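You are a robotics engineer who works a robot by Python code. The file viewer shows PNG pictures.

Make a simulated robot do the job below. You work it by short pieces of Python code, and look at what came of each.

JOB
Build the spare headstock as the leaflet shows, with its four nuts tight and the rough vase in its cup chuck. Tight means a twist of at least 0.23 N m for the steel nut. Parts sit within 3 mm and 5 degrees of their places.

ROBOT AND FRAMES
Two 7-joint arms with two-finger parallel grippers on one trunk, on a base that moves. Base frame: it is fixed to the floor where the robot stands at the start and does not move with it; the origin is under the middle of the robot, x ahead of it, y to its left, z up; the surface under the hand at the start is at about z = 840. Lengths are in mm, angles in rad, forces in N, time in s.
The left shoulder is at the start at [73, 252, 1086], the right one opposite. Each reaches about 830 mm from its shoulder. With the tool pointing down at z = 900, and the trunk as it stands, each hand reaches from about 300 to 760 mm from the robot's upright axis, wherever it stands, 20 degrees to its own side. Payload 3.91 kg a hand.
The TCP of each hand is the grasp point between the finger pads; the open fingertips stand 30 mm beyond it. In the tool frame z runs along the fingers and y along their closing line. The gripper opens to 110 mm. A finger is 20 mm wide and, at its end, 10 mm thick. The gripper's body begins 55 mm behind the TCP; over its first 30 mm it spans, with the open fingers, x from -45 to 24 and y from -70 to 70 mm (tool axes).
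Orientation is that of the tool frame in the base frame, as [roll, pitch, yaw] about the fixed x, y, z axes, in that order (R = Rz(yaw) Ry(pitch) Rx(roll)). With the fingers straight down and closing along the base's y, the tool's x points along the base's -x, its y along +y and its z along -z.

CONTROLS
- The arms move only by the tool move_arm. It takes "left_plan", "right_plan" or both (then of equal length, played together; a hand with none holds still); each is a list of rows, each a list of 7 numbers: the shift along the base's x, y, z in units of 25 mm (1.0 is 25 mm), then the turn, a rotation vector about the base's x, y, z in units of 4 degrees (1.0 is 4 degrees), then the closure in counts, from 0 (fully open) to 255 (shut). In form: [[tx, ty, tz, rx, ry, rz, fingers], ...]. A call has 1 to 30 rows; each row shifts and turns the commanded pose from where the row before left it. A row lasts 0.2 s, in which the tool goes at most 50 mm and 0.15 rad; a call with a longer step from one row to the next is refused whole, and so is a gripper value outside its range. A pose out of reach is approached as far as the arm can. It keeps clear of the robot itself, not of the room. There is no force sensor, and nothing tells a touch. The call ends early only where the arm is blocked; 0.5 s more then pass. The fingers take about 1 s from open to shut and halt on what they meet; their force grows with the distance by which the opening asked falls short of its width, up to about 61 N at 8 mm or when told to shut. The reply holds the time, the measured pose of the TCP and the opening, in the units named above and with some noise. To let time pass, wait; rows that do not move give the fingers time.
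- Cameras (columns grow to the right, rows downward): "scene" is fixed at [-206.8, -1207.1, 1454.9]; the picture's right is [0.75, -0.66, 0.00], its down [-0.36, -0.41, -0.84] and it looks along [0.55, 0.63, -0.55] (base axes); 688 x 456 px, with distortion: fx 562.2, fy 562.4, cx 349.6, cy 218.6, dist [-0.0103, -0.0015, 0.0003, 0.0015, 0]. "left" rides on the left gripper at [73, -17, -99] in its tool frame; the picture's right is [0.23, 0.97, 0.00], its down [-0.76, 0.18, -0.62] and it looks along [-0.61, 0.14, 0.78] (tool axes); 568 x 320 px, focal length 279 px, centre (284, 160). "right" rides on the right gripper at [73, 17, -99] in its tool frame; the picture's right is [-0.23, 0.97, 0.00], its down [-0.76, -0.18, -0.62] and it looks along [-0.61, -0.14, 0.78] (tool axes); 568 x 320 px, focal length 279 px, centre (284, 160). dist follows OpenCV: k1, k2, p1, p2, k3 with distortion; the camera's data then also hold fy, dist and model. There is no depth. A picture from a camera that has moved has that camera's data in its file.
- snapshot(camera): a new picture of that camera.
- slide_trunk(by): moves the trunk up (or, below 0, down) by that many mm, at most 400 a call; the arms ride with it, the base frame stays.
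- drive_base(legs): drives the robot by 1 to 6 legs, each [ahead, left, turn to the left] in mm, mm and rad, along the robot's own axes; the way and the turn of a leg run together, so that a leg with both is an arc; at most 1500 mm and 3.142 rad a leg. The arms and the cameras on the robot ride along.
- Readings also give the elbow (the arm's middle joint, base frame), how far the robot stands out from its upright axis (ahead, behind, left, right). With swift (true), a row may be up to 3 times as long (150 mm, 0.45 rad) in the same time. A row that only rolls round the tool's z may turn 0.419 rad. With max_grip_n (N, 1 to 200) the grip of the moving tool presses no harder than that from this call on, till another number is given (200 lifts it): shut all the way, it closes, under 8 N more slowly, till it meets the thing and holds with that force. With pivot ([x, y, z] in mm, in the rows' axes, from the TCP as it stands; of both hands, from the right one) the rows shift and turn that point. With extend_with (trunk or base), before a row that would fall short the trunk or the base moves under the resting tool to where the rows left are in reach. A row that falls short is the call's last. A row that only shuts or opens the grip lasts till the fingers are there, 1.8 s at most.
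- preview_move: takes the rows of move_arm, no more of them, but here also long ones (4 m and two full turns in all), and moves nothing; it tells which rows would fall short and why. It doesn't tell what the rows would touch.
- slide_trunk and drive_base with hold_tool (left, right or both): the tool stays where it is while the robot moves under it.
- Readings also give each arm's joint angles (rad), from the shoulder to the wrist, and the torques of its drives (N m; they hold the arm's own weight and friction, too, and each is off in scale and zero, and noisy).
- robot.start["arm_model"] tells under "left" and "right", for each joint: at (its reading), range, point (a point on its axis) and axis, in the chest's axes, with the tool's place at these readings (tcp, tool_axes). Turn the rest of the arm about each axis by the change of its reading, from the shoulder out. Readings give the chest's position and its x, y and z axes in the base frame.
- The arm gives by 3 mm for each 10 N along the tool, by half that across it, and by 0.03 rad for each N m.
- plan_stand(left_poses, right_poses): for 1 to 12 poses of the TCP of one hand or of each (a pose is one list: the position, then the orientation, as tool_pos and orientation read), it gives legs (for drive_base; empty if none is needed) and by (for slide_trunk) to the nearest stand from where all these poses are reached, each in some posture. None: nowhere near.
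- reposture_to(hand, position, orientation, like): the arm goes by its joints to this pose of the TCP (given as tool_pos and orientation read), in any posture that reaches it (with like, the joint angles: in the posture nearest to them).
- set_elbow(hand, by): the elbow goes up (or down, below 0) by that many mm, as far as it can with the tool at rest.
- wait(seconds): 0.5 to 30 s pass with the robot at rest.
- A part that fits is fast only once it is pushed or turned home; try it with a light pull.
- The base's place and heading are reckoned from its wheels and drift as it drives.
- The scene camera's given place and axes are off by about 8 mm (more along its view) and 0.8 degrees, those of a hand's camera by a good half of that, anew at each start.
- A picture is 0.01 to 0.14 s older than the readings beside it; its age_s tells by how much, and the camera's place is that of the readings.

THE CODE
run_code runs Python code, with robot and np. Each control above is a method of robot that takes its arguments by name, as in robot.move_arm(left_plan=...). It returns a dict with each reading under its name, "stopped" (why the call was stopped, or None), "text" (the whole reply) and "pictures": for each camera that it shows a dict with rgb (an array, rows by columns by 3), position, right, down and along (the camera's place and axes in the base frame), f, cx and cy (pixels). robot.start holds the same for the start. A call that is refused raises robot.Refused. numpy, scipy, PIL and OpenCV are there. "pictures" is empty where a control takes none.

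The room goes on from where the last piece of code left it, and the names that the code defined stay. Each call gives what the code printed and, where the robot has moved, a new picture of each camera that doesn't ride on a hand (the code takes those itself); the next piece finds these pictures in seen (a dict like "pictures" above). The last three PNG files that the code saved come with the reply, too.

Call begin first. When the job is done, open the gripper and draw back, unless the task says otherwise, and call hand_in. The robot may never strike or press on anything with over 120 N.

Request:
begin()

```text
The code runs in /workdir/runs/start0.
time: 0.0
left_tool_pos: [432.0, -3.1, 1199.1]
left_orientation: [3.141, -0.001, 3.141]
left_finger_gap: 110.1
left_joint angles: [2.58, 0.12, -1.239, 1.368, -1.143, 2.011, -1.714]
left_joint torques: [16.06, 2.97, 6.9, -2.54, 0.19, -0.23, -0.01]
left_elbow: [362.9, 265.2, 1246.4]
right_tool_pos: [259.6, -382.4, 1201.0]
right_orientation: [-3.139, 0.0, -3.141]
right_finger_gap: 110.1
right_joint angles: [0.986, 2.126, 0.312, 2.063, 2.452, -1.925, 0.618]
right_joint torques: [2.88, 8.8, 5.01, -4.63, 0.07, 0.04, -0.01]
right_elbow: [19.9, -527.3, 1264.3]
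trunk travel left (down, up): [-350.0, 164.0]
robot x, y, heading: [0.4, 0.8, 0.003]
stands out: [480.0, 306.0, 336.0, 611.0]
chest position: [56.6, 0.3, 1095.1]
chest axes: [[0.8595, 0.0, -0.5112], [0.0, 1.0, 0.0], [0.5112, 0.0, 0.8595]]
at 0 s; pictures: scene
```

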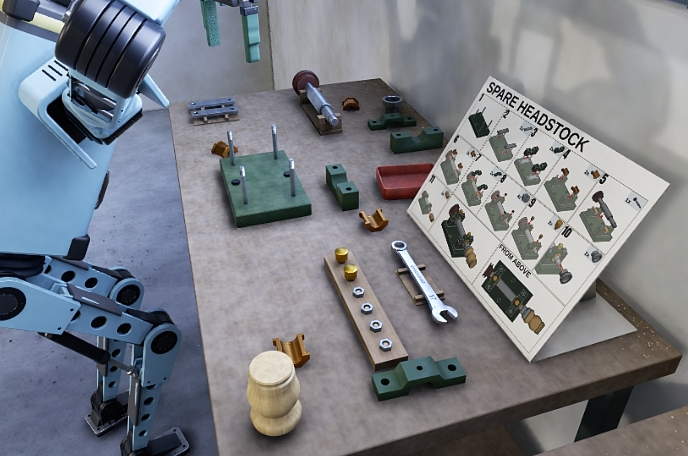

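```python
import numpy as np, json
from PIL import Image
print(robot.start.keys())
print(robot.start['arm_model'])
for c in ['scene','left','right']:
    r=robot.snapshot(camera=c)
    p=r['pictures'][c]
    print({k:v for k,v in p.items() if k!='rgb'})
    im=Image.fromarray(p['rgb'])
    im=im.resize((im.width*2,im.height*2),Image.LANCZOS)
    im.save(f'{c}.png')
print(r['text'])
```

```text
dict_keys(['stopped', 'text', 'time', 'left_tool_pos', 'left_orientation', 'left_finger_gap', 'left_joint angles', 'left_joint torques', 'left_elbow', 'right_tool_pos', 'right_orientation', 'right_finger_gap', 'right_joint angles', 'right_joint torques', 'right_elbow', 'trunk travel left (down, up)', 'robot x, y, heading', 'stands out', 'chest position', 'chest axes', 'pictures', 'arm_model'])
{'left': {'at': [2.58047, 0.12008, -1.23883, 1.36904, -1.14406, 2.00992, -1.71479], 'range': [[-1.15192, 2.96706], [-0.40143, 2.56563], [-2.56563, 2.56563], [0.03491, 2.51327], [-2.86234, 2.86234], [-2.00713, 2.00713], [-3.00197, 3.00197]], 'point': [[20.0, 182.0, 0.0], [20.0, 252.0, 0.0], [72.8, 264.0, 83.9], [189.4, 263.7, 287.8], [195.8, 184.8, 353.4], [173.8, -2.3, 443.7], [201.9, -2.3, 396.4]], 'axis': [[0.0, -1.0, 0.0], [-0.8466, 0.0, 0.5322], [-0.5284, -0.1198, -0.8405], [0.8212, -0.3235, -0.4701], [0.1054, 0.8956, -0.4322], [0.8505, 0.1441, 0.5059], [-0.5113, 0.0002, 0.8594]], 'slides': [False, False, False, False, False, False, False], 'tcp': [271.0, -2.3, 280.4], 'tool_axes': [[-0.8594, -0.0006, -0.5113], [-0.0004, 1.0, -0.0005], [0.5113, -0.0002, -0.8594]]}, 'right': {'at': [0.98559, 2.12599, 0.31224, 2.06333, 2.45254, -1.92457, 0.6182], 'range': [[-1.15192, 2.96706], [-0.40143, 2.56563], [-2.56563, 2.56563], [0.03491, 2.51327], [-2.86234, 2.86234], [-2.00713, 2.00713], [-3.00197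, 3.00197]], 'point': [[20.0, -182.0, 0.0], [20.0, -252.0, 0.0], [-23.9, -336.8, 29.1], [-117.0, -530.0, 125.0], [-77.1, -496.6, 213.7], [23.0, -382.8, 357.5], [51.2, -382.9, 310.2]], 'axis': [[0.0, -1.0, 0.0], [-0.5524, 0.0, -0.8336], [-0.4393, -0.8498, 0.2912], [-0.8439, 0.5015, 0.1907], [0.4792, 0.5446, 0.6883], [0.4979, -0.8145, 0.2978], [0.5121, -0.001, -0.8589]], 'slides': [False, False, False, False, False, False, False], 'tcp': [120.3, -383.0, 194.3], 'tool_axes': [[-0.8589, -0.0008, -0.5121], [-0.0001, 1.0, -0.0013], [0.5121, -0.001, -0.8589]]}}
{'position': array([ -206.8, -1207.1,  1454.9]), 'right': array([ 0.7534, -0.6576,  0.    ]), 'down': array([-0.3614, -0.414 , -0.8355]), 'along': array([ 0.5494,  0.6294, -0.5495]), 'f': 562.2, 'cx': 349.6, 'cy': 218.6, 'fy': 562.4, 'dist': array([-0.0103, -0.0015,  0.0003,  0.0015,  0.    ]), 'model': 'radial', 'age_s': 0.041}
{'position': array([ 358.4,  -19.7, 1297. ]), 'right': array([-2.279e-01,  9.737e-01, -7.000e-04]), 'down': array([0.7618, 0.1788, 0.6227]), 'along': array([ 0.6064,  0.1414, -0.7825]), 'f': 279.3, 'cx': 284.0, 'cy': 160.0, 'age_s': 0.024}
{'position': array([ 186. , -365.1, 1300.8]), 'right': array([ 2.261e-01,  9.741e-01, -8.000e-04]), 'down': array([ 0.761 , -0.1761,  0.6244]), 'along': array([ 0.6081, -0.1418, -0.781 ]), 'f': 279.3, 'cx': 284.0, 'cy': 160.0, 'age_s': 0.034}
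taken
at 0 s; pictures: scene.png, left.png, right.png
```

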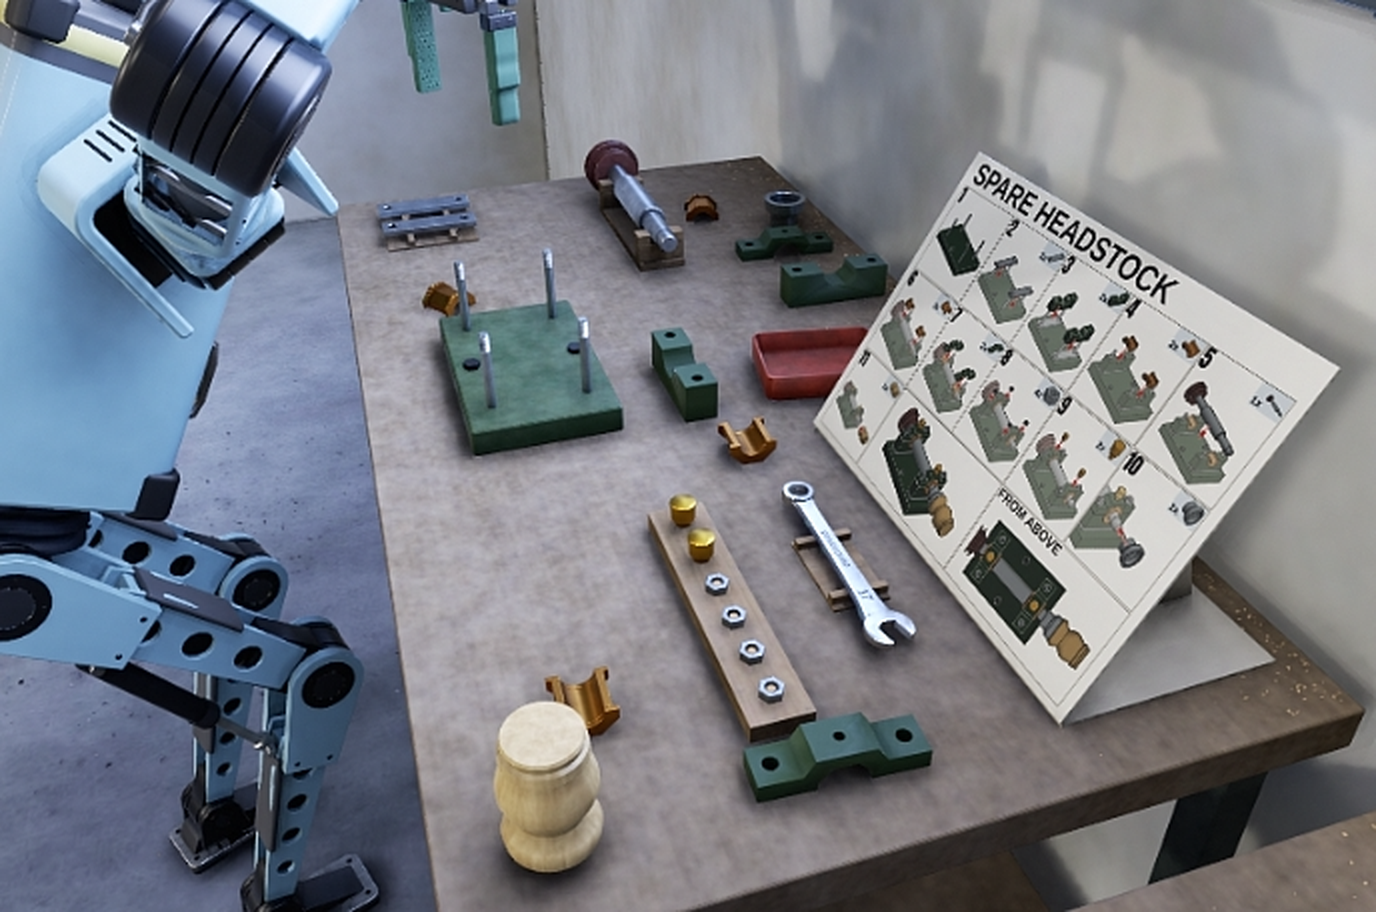

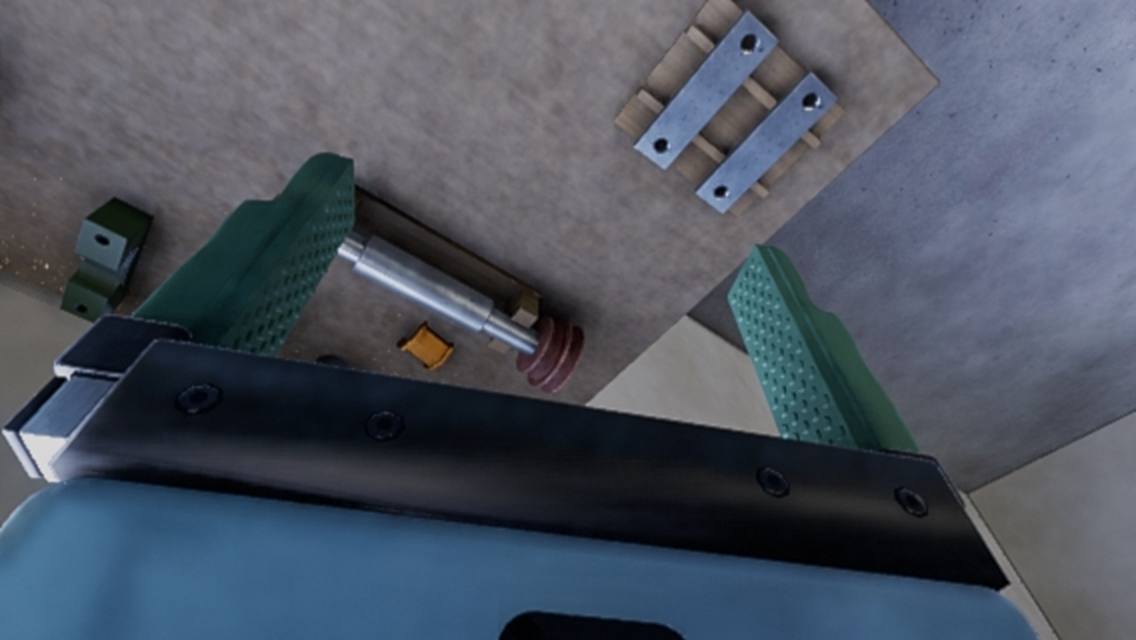

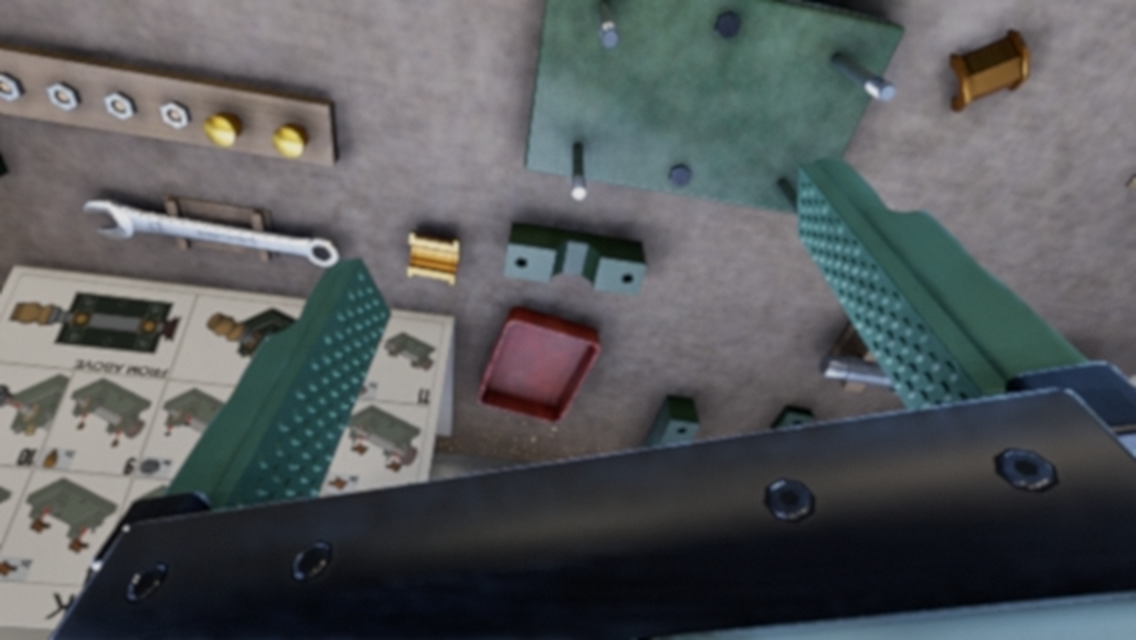

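```python
import cv2, time
from scipy.spatial.transform import Rotation as Rot
from scipy.optimize import least_squares
np.set_printoptions(precision=3,suppress=True,linewidth=160)
LAST={'r':robot.start}
def snap(c):
    r=robot.snapshot(camera=c); LAST['r']=r
    p=dict(r['pictures'][c]); p['cam']=c
    if c!='scene':
        p['tcp']=np.array(r[c+'_tool_pos'],float); p['R']=Rot.from_euler('xyz',r[c+'_orientation']).as_matrix(); p['gap']=r[c+'_finger_gap']
    return p
def camR(p):
    M=np.array([p['right'],p['down'],p['along']],float).T
    U,_,Vt=np.linalg.svd(M); return U@Vt
def KD(p):
    K=np.array([[p['f'],0,p['cx']],[0,p.get('fy',p['f']),p['cy']],[0,0,1.]])
    return K,np.array(p.get('dist',np.zeros(5)),float)
def ray(p,uv):
    K,D=KD(p); uv=np.array(uv,float).reshape(-1,1,2)
    n=cv2.undistortPoints(uv,K,D).reshape(-1,2)
    d=np.c_[n,np.ones(len(n))]@camR(p).T
    return d/np.linalg.norm(d,axis=1,keepdims=True)
def onz(p,uv,z):
    d=ray(p,uv); o=np.array(p['position'],float)
    t=(z-o[2])/d[:,2]
    out=o+d*t[:,None]
    return out[0] if np.ndim(uv)==1 else out
def proj(p,X):
    X=np.array(X,float); one=X.ndim==1; X=X.reshape(-1,3)
    c=(X-np.array(p['position']))@camR(p)
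    K,D=KD(p)
    n=c[:,:2]/c[:,2:3]
    r2=(n**2).sum(1); k=1+D[0]*r2+D[1]*r2**2+D[4]*r2**3
    x=n[:,0]*k+2*D[2]*n[:,0]*n[:,1]+D[3]*(r2+2*n[:,0]**2)
    y=n[:,1]*k+D[2]*(r2+2*n[:,1]**2)+2*D[3]*n[:,0]*n[:,1]
    uv=np.c_[K[0,0]*x+K[0,2],K[1,1]*y+K[1,2]]
    uv[c[:,2]<=1]=-1e4
    return uv[0] if one else uv
def save(p,name,s=2,crop=None):
    a=p['rgb'] if isinstance(p,dict) else p
    im=Image.fromarray(a)
    if crop: im=im.crop(crop)
    im=im.resize((int(im.width*s),int(im.height*s)),Image.BICUBIC); im.save(name)
def warp(p,O,ex,ey,W,H,s):
    # picture of plane: O + u/s*ex + v/s*ey
    u,v=np.meshgrid(np.arange(int(W*s)),np.arange(int(H*s)))
    X=np.array(O)+u[...,None]/s*np.array(ex)+v[...,None]/s*np.array(ey)
    uv=proj(p,X.reshape(-1,3)).reshape(u.shape+(2,)).astype(np.float32)
    return cv2.remap(np.ascontiguousarray(p['rgb']),uv[...,0],uv[...,1],cv2.INTER_CUBIC)
def top(p,cx,cy,z,W,H,s,grid=50,name=None):
    # x up, y left
    O=np.array([cx+H/2,cy+W/2,z])
    im=warp(p,O,[0,-1,0],[-1,0,0],W,H,s)
    if grid:
        ov=im.copy()
        for y in np.arange(np.ceil((cy-W/2)/grid)*grid,cy+W/2,grid):
            u=int(round((O[1]-y)*s)); cv2.line(ov,(u,0),(u,im.shape[0]),(255,255,0),1)
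        for x in np.arange(np.ceil((cx-H/2)/grid)*grid,cx+H/2,grid):
            v=int(round((O[0]-x)*s)); cv2.line(ov,(0,v),(im.shape[1],v),(255,255,0),1)
        im=cv2.addWeighted(im,0.7,ov,0.3,0)
        for y in np.arange(np.ceil((cy-W/2)/grid)*grid,cy+W/2,grid):
            u=int(round((O[1]-y)*s)); cv2.putText(im,'%d'%y,(u+1,12),0,0.4,(255,255,0),1)
        for x in np.arange(np.ceil((cx-H/2)/grid)*grid,cx+H/2,grid):
            v=int(round((O[0]-x)*s)); cv2.putText(im,'%d'%x,(1,v-2),0,0.4,(255,255,0),1)
    if name: Image.fromarray(im).save(name)
    return im
S0=snap('scene'); L0=snap('left'); R0=snap('right')
top(S0,400,-250,840,1500,1100,0.9,100,'top.png')
top(R0,400,-350,840,1000,800,1.2,100,'topr.png')
top(L0,500,50,840,800,700,1.2,100,'topl.png')
import datetime; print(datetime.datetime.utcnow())
```

```text
Traceback (most recent call last):
  File "code2", line 68, in <module>
    S0=snap('scene'); L0=snap('left'); R0=snap('right')
                         ~~~~^^^^^^^^
  File "code2", line 11, in snap
    p['tcp']=np.array(r[c+'_tool_pos'],float); p['R']=Rot.from_euler('xyz',r[c+'_orientation']).as_matrix(); p['gap']=r[c+'_finger_gap']
                      ~^^^^^^^^^^^^^^^
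KeyError: 'left_tool_pos'
at 0 s; pictures: none, as the robot has not moved
```

```python
r=robot.snapshot(camera='left'); print(r.keys(), r['text'])
LAST={'r':robot.start}
def snap(c):
    r=robot.snapshot(camera=c)
    p=dict(r['pictures'][c]); p['cam']=c
    if c!='scene':
        r=LAST['r']
        p['tcp']=np.array(r[c+'_tool_pos'],float); p['R']=Rot.from_euler('xyz',r[c+'_orientation']).as_matrix(); p['gap']=r[c+'_finger_gap']
    return p
S0=snap('scene'); L0=snap('left'); R0=snap('right')
top(S0,400,-250,840,1500,1100,0.9,100,'top.png')
top(R0,400,-350,840,1000,800,1.2,100,'topr.png')
top(L0,500,50,840,800,700,1.2,100,'topl.png')
for p in (L0,R0):
    print(p['R'].T@(p['position']-p['tcp']), p['R'].T@camR(p))
```

```text
dict_keys(['stopped', 'text', 'taken', 'pictures']) taken
[ 73.688 -16.586 -97.836] [[ 0.228 -0.761 -0.607]
 [ 0.974  0.18   0.141]
 [ 0.002 -0.623  0.782]]
[ 73.59   17.085 -99.845] [[-0.227 -0.761 -0.608]
 [ 0.974 -0.178 -0.14 ]
 [-0.002 -0.624  0.781]]
at 0 s; pictures: top.png, topr.png, topl.png
```

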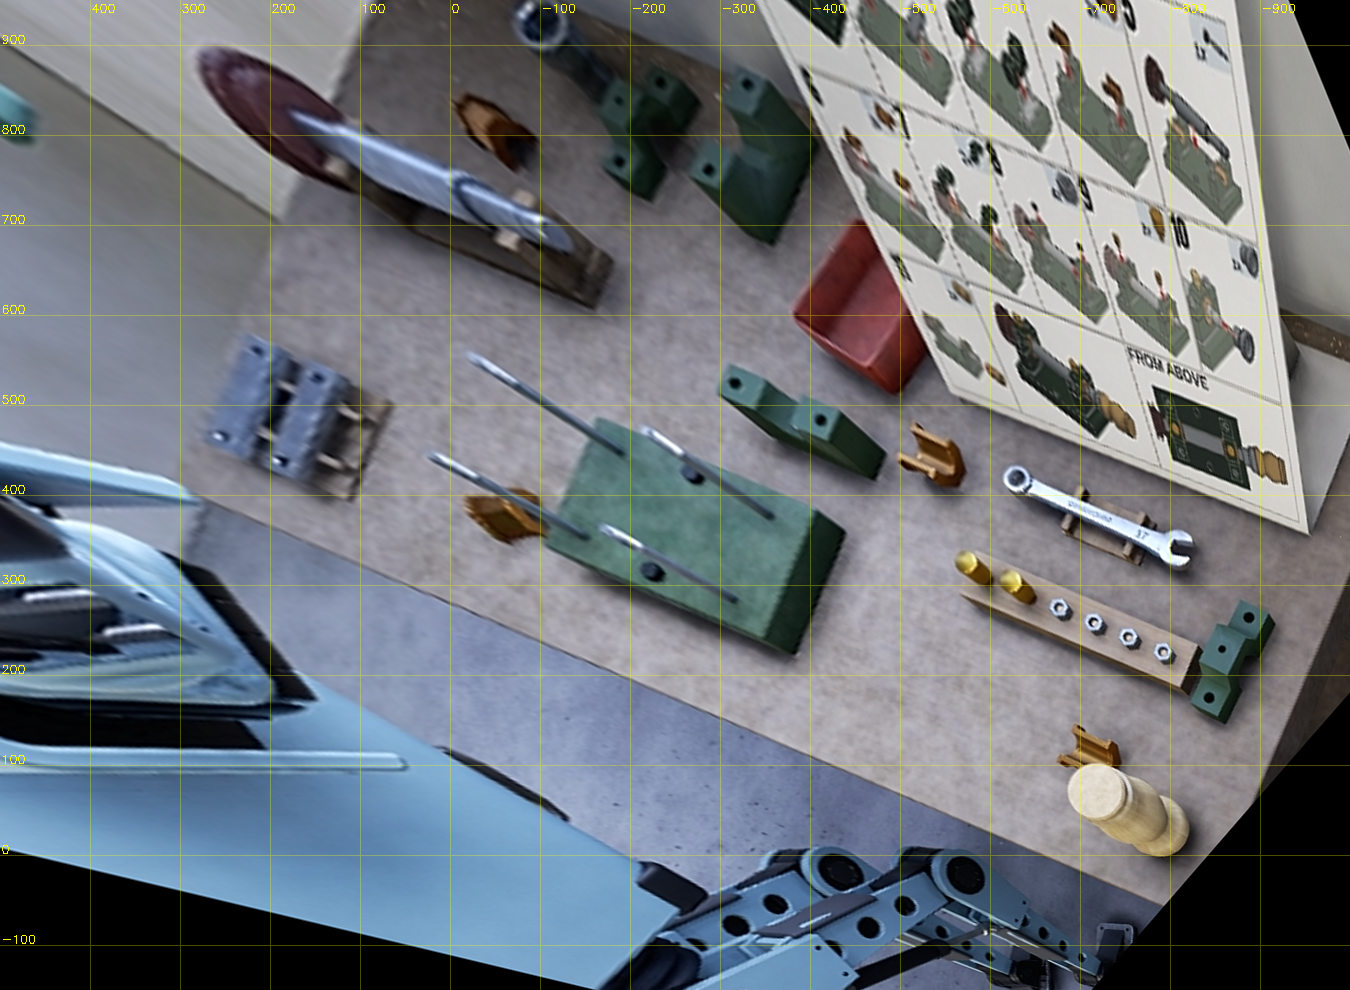

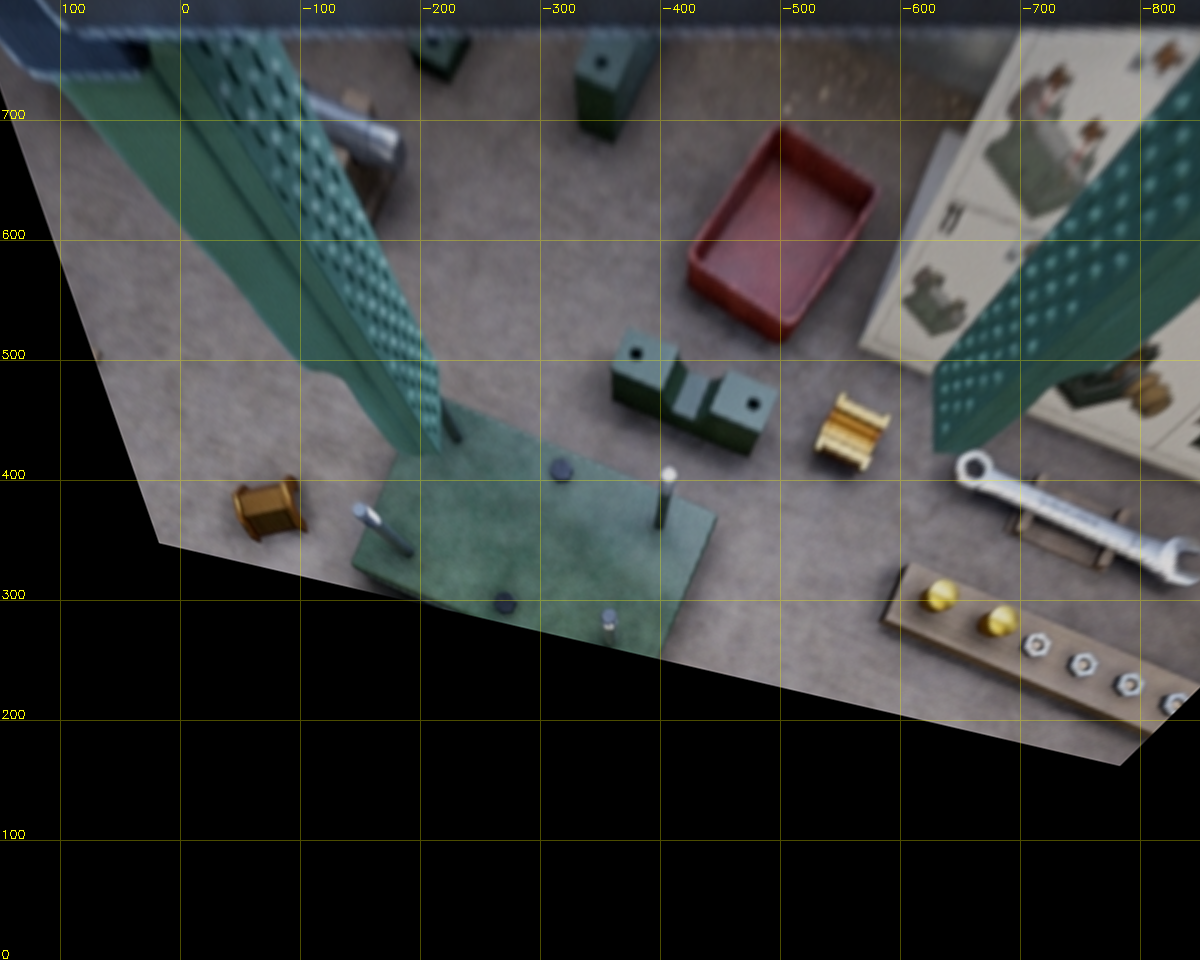

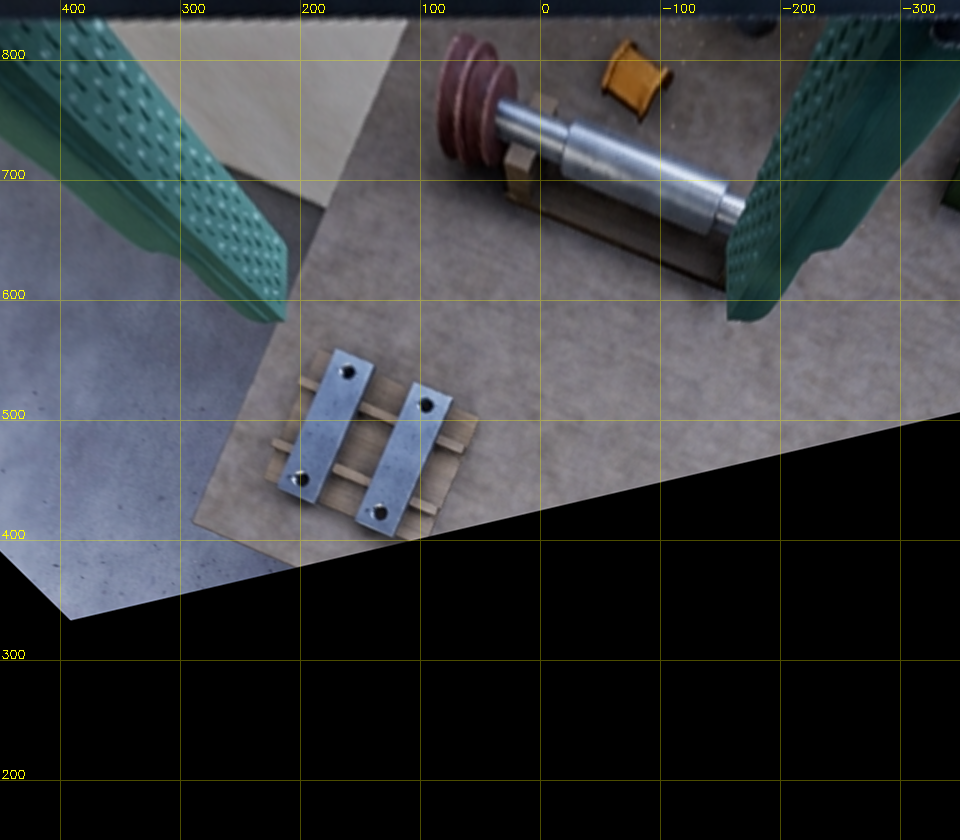

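```python
a=onz(S0,[814/2-.25,424/2-.25],840); b=onz(S0,[1060/2-.25,724/2-.25],840)
print(a,b,np.linalg.norm(a-b), np.degrees(np.arctan2((a-b)[0],(a-b)[1])))
e=(a-b)/np.linalg.norm(a-b)
for uv,P in (([979/2,151/2],a),([1339/2,369/2],b)):
    d=ray(S0,uv)[0]; o=S0['position']; t=((P-o)@e)/(d@e); Q=o+t*d; print(Q,np.linalg.norm(Q-P),(Q-P)/np.linalg.norm(Q-P))
TH=np.radians(-23)
def Rz(a): return Rot.from_euler('z',a).as_matrix()
def Ry(a): return Rot.from_euler('y',a).as_matrix()
def Rx(a): return Rot.from_euler('x',a).as_matrix()
RD=np.diag([-1.,1,-1])
def rd(): return LAST['r']
def meas(h,r=None):
    r=r or LAST['r']
    return np.array(r[h+'_tool_pos'],float),Rot.from_euler('xyz',r[h+'_orientation']).as_matrix()
CMD={h:list(meas(h)) for h in('left','right')}
GR={'left':0,'right':0}
def sync(h=None):
    for k in ([h] if h else ('left','right')): CMD[k]=list(meas(k))
def rows_to(p0,R0_,p1,R1,g,step=25,astep=0.12,nmin=1):
    dp=np.array(p1,float)-p0; rv=Rot.from_matrix(R1@R0_.T).as_rotvec()
    n=max(nmin,int(np.ceil(np.linalg.norm(dp)/step-1e-9)),int(np.ceil(np.linalg.norm(rv)/astep-1e-9)))
    return [list(map(float,dp/n/25))+list(map(float,np.degrees(rv)/n/4))+[g] for i in range(n)]
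def play(h,rows,**kw):
    r=None
    for i in range(0,len(rows),30):
        ch=rows[i:i+30]
        r=robot.move_arm(**{h+'_plan':ch},**kw); LAST['r']=r
        GR[h]=ch[-1][6]
        if r['stopped']:
            print('STOPPED',r['stopped']); sync(h); return r
        for w in ch:
            CMD[h][0]=CMD[h][0]+np.array(w[:3])*25
            CMD[h][1]=Rot.from_rotvec(np.radians(np.array(w[3:6])*4)).as_matrix()@CMD[h][1]
    return r
def err(h):
    p,R=meas(h); return p-CMD[h][0], np.degrees(Rot.from_matrix(R@CMD[h][1].T).as_rotvec())
def go(h,p=None,R=None,g=None,step=25,astep=0.12,v=True,**kw):
    p=CMD[h][0] if p is None else np.array(p,float); R=CMD[h][1] if R is None else R
    g=GR[h] if g is None else g
    r=play(h,rows_to(CMD[h][0],CMD[h][1],p,R,g,step,astep),**kw)
    if v:
        e=err(h); print(h,'at',meas(h)[0],'err',e[0].round(1),e[1].round(1),'gap',r[h+'_finger_gap'])
    return r
def pv(h,p,R):
    rows=rows_to(CMD[h][0],CMD[h][1],p,R,GR[h],100,0.3)
    r=robot.preview_move(**{h+'_plan':rows}); return r['text']
print(pv('right',[330,-700,1180],Rz(TH)@Ry(-0.3)@RD))
```

```text
[ 511.864 -559.943  840.   ] [ 356.858 -954.366  840.   ] 423.7883151371325 21.454500147815818
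[ 652.24  -615.109 1105.901] 305.69905961729046 [ 0.459 -0.18   0.87 ]
[  497.974 -1009.824  1103.61 ] 304.10396229557523 [ 0.464 -0.182  0.867]
every row is in reach
at 0 s; pictures: scene
```

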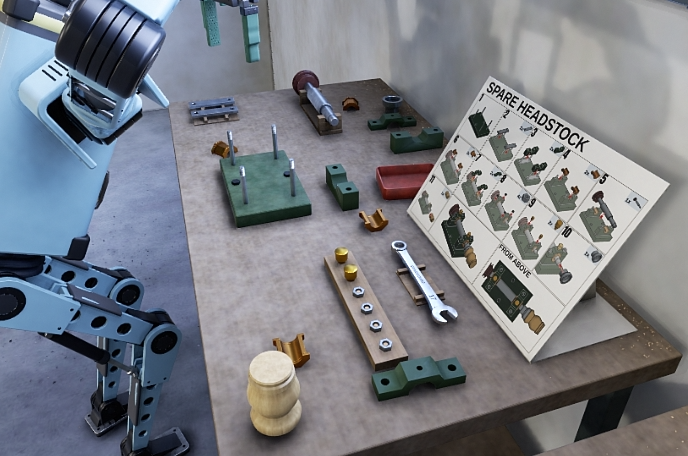

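```python
TH=np.radians(-22)
LO=np.array([652.2,-615.1,1105.9]); Lx=-e; Ly=-np.array([0.461,-0.181,0.869]); Ln=np.cross(Ly,Lx); print(Ln)
CAMOFF={'left':np.array([73,-17,-99.]),'right':np.array([73,17,-99.])}
Rl=Rz(TH)@Ry(-0.6)@RD
def leafview(u,v,d):
    C=LO+Lx*u+Ly*v+Ln*d
    return C-Rl@CAMOFF['right']
p=leafview(212,140,260); print(p, pv('right',p+[0,0,80],Rl))
go('right',p+[0,0,80],Rl); go('right',p)
P=snap('right'); save(np.ascontiguousarray(P['rgb'][::-1,::-1]),'a.png',2.5)
```

```text
[-0.809  0.318  0.495]
[ 401.157 -763.702 1072.518] every row is in reach
right at [ 399.6 -763.9 1152. ] err [-1.6 -0.2 -0.5] [-0.   0.1  0.1] gap 110.1
right at [ 400.2 -764.5 1071.9] err [-1.  -0.8 -0.6] [-0.1 -0.   0.1] gap 110.1
at 5 s; pictures: scene, a.png
```

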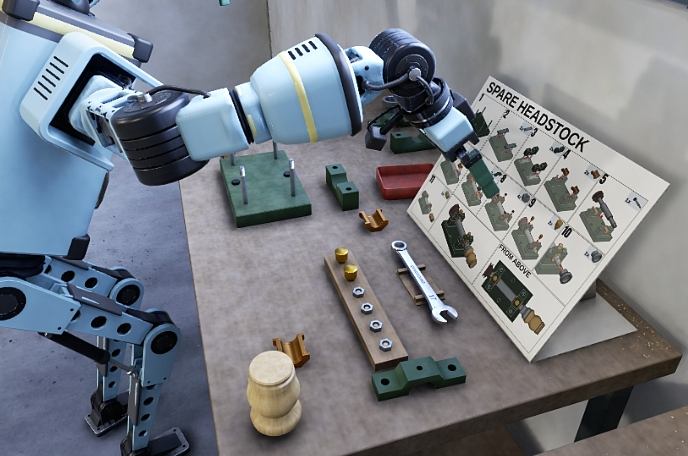

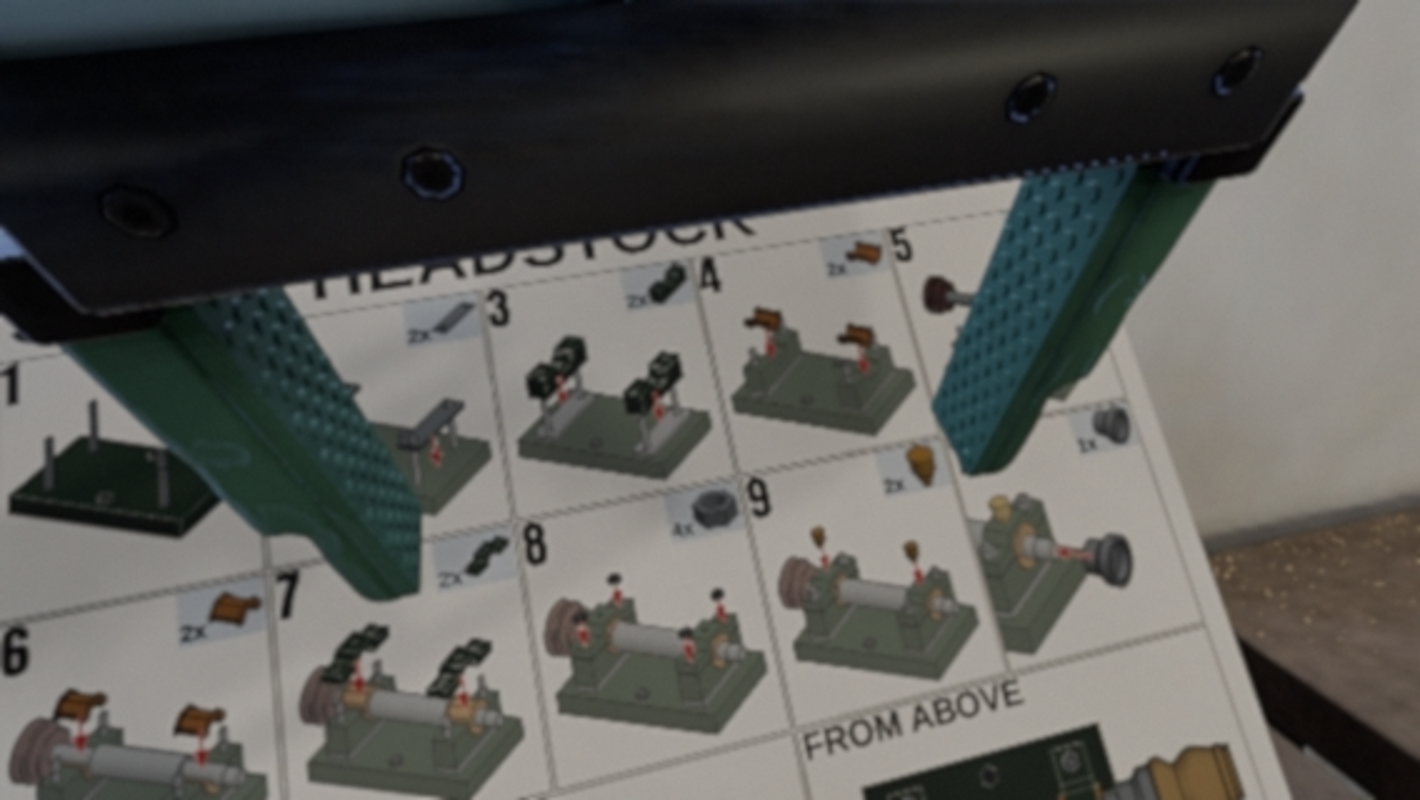

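```python
def snapn(c,n=3):
    ps=[snap(c) for i in range(n)]
    p=ps[-1]; p['rgb']=np.mean([q['rgb'].astype(float) for q in ps],0).round().astype(np.uint8)
    p['position']=np.mean([q['position'] for q in ps],0)
    for k in('right','down','along'): p[k]=np.mean([q[k] for q in ps],0)
    return p
def sharp(im,s=2,a=1.0):
    b=cv2.GaussianBlur(im,(0,0),s); return cv2.addWeighted(im,1+a,b,-a,0)
LV={}
for (u,v) in [(110,70),(290,70),(290,190),(110,190)]:
    go('right',leafview(u,v,205))
    LV[(u,v)]=snapn('right')
def lw(k,u0,v0,W,H,s=5):
    im=warp(LV[k],LO+Lx*u0+Ly*v0,Lx,Ly,W,H,s)
    im=np.clip(im.astype(float)*1.4,0,255).astype(np.uint8)
    return sharp(im,4,1.0)
Image.fromarray(lw((110,70),-10,20,260,180)).save('a.png')
Image.fromarray(lw((290,70),175,20,260,180)).save('b.png')
Image.fromarray(lw((110,190),-10,130,260,180)).save('c.png')
```

```text
right at [ 514.4 -698.5 1105.5] err [-0.8  0.4 -0.6] [-0.   0.2  0.2] gap 110.1
right at [ 457.  -842.1 1104.3] err [ 7.6 24.3 -1.8] [-0.2 -0.1  0.1] gap 110.1
right at [ 403.7 -817.7 1001.5] err [ 9.6 27.  -0.3] [-0.3 -0.1  0.3] gap 110.1
right at [ 467.1 -651.6 1002.8] err [ 7.2 25.6  1. ] [-0.3 -0.1  0.3] gap 110.1
at 13 s; pictures: scene, a.png, b.png, c.png
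```

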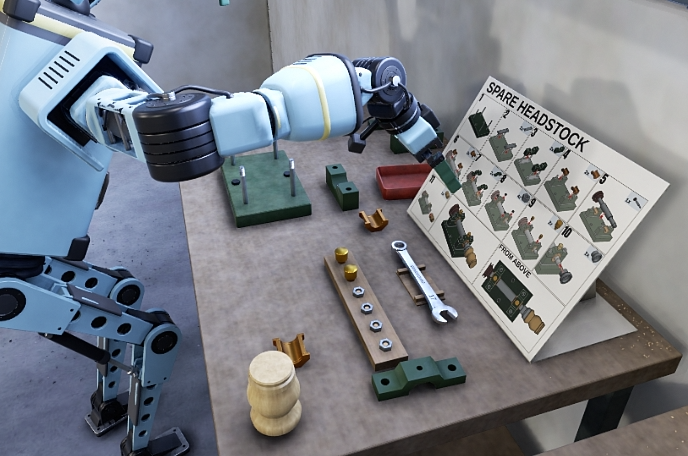

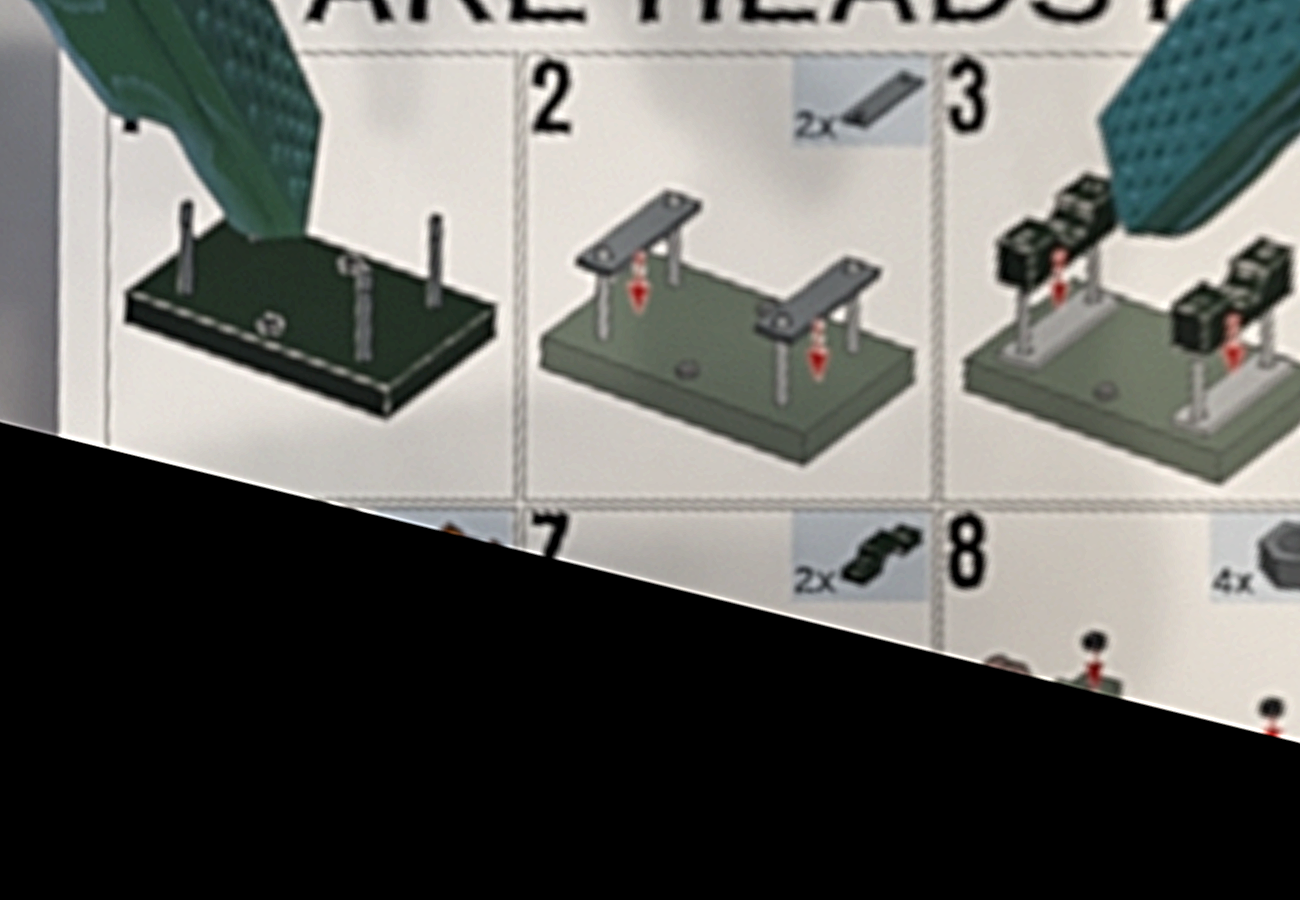

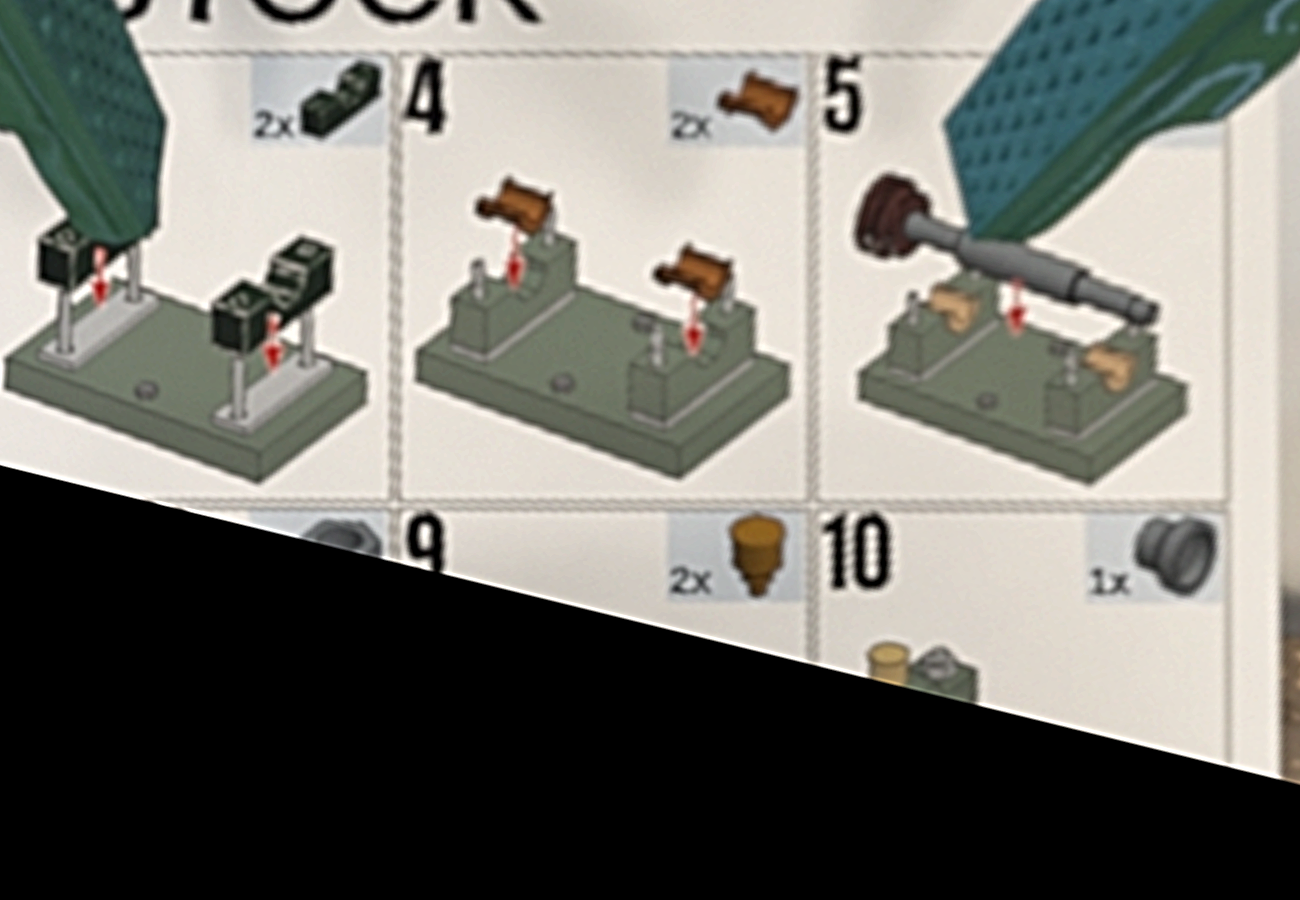

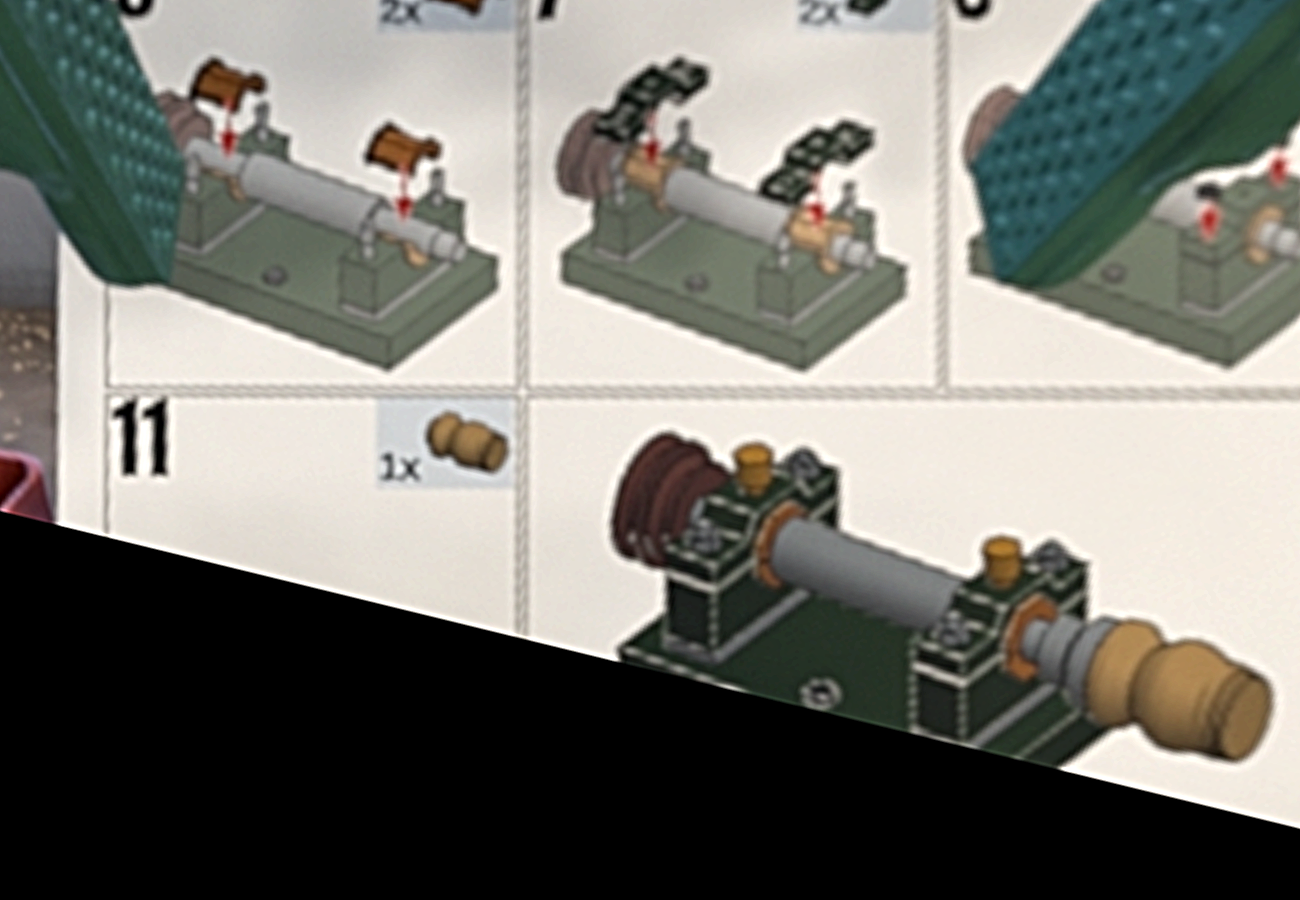

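```python
print(LAST['r']['text']); print([k for k in LAST['r']])
KEYS=set(LAST['r'].keys())
def play(h,rows,**kw):
    r=None
    for i in range(0,len(rows),30):
        ch=rows[i:i+30]
        r=robot.move_arm(**{h+'_plan':ch},**kw); LAST['r']=r
        GR[h]=ch[-1][6]
        extra=[l for l in r['text'].split('\n') if l.split(':')[0] not in KEYS]
        if extra: print('TEXT',extra)
        for k in r:
            if k not in KEYS: print('KEY',k,r[k])
        if r['stopped']:
            print('STOPPED',r['stopped']); sync(h); return r
        for w in ch:
            CMD[h][0]=CMD[h][0]+np.array(w[:3])*25
            CMD[h][1]=Rot.from_rotvec(np.radians(np.array(w[3:6])*4)).as_matrix()@CMD[h][1]
    return r
sync('right')
for (u,v) in [(90,240),(290,245),(290,150),(90,140)]:
    go('right',leafview(u,v,205),Rl)
    LV[(u,v)]=snapn('right')
Image.fromarray(lw((90,240),-10,190,260,130)).save('a.png')
Image.fromarray(lw((290,245),175,190,260,130)).save('b.png')
Image.fromarray(lw((290,150),175,100,260,130)).save('c.png')
```

```text
time: 12.7
left_tool_pos: [432.0, -2.9, 1199.1]
left_orientation: [3.141, -0.001, 3.141]
left_finger_gap: 110.1
left_joint angles: [2.585, 0.119, -1.237, 1.365, -1.143, 2.012, -1.716]
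left_joint torques: [15.75, 3.25, 6.66, -2.46, 0.21, -0.32, -0.02]
left_elbow: [367.0, 261.5, 1246.7]
right_tool_pos: [467.1, -651.6, 1002.8]
right_orientation: [-3.137, 0.604, 2.765]
right_finger_gap: 110.1
right_joint angles: [1.119, 1.808, -0.562, 1.695, 1.522, -1.023, 0.443]
right_joint torques: [6.77, 13.14, 8.92, -1.65, -0.06, 0.56, -0.04]
right_elbow: [60.9, -578.7, 1149.2]
right joints allow a turn about the tool's z of: [2.443, -3.316]
trunk travel left (down, up): [-350.0, 164.0]
robot x, y, heading: [0.4, 0.8, 0.003]
stands out: [514.0, 307.0, 336.0, 720.0]
chest position: [56.2, 0.3, 1094.6]
chest axes: [[0.8585, -0.0001, -0.5128], [0.0, 1.0, -0.0002], [0.5128, 0.0001, 0.8585]]
['stopped', 'text', 'time', 'left_tool_pos', 'left_orientation', 'left_finger_gap', 'left_joint angles', 'left_joint torques', 'left_elbow', 'right_tool_pos', 'right_orientation', 'right_finger_gap', 'right_joint angles', 'right_joint torques', 'right_elbow', "right joints allow a turn about the tool's z of", 'trunk travel left (down, up)', 'robot x, y, heading', 'stands out', 'chest position', 'chest axes', 'pictures']
right at [ 445.7 -647.2  957.6] err [ 1.5  2.3 -0.8] [ 0.   0.2 -0.2] gap 110.1
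right at [ 366.8 -834.3  953.6] err [-1.9  0.5 -0.4] [0.2 0.1 0. ] gap 110.1
right at [ 412.8 -851.9 1034.9] err [ 0.3  0.1 -1.7] [ 0.4  0.4 -0. ] gap 110.1
right at [ 487.8 -668.5 1045.6] err [-2.5 -0.9  0.3] [ 0.2  0.3 -0.2] gap 110.1
at 20 s; pictures: scene, a.png, b.png, c.png
```

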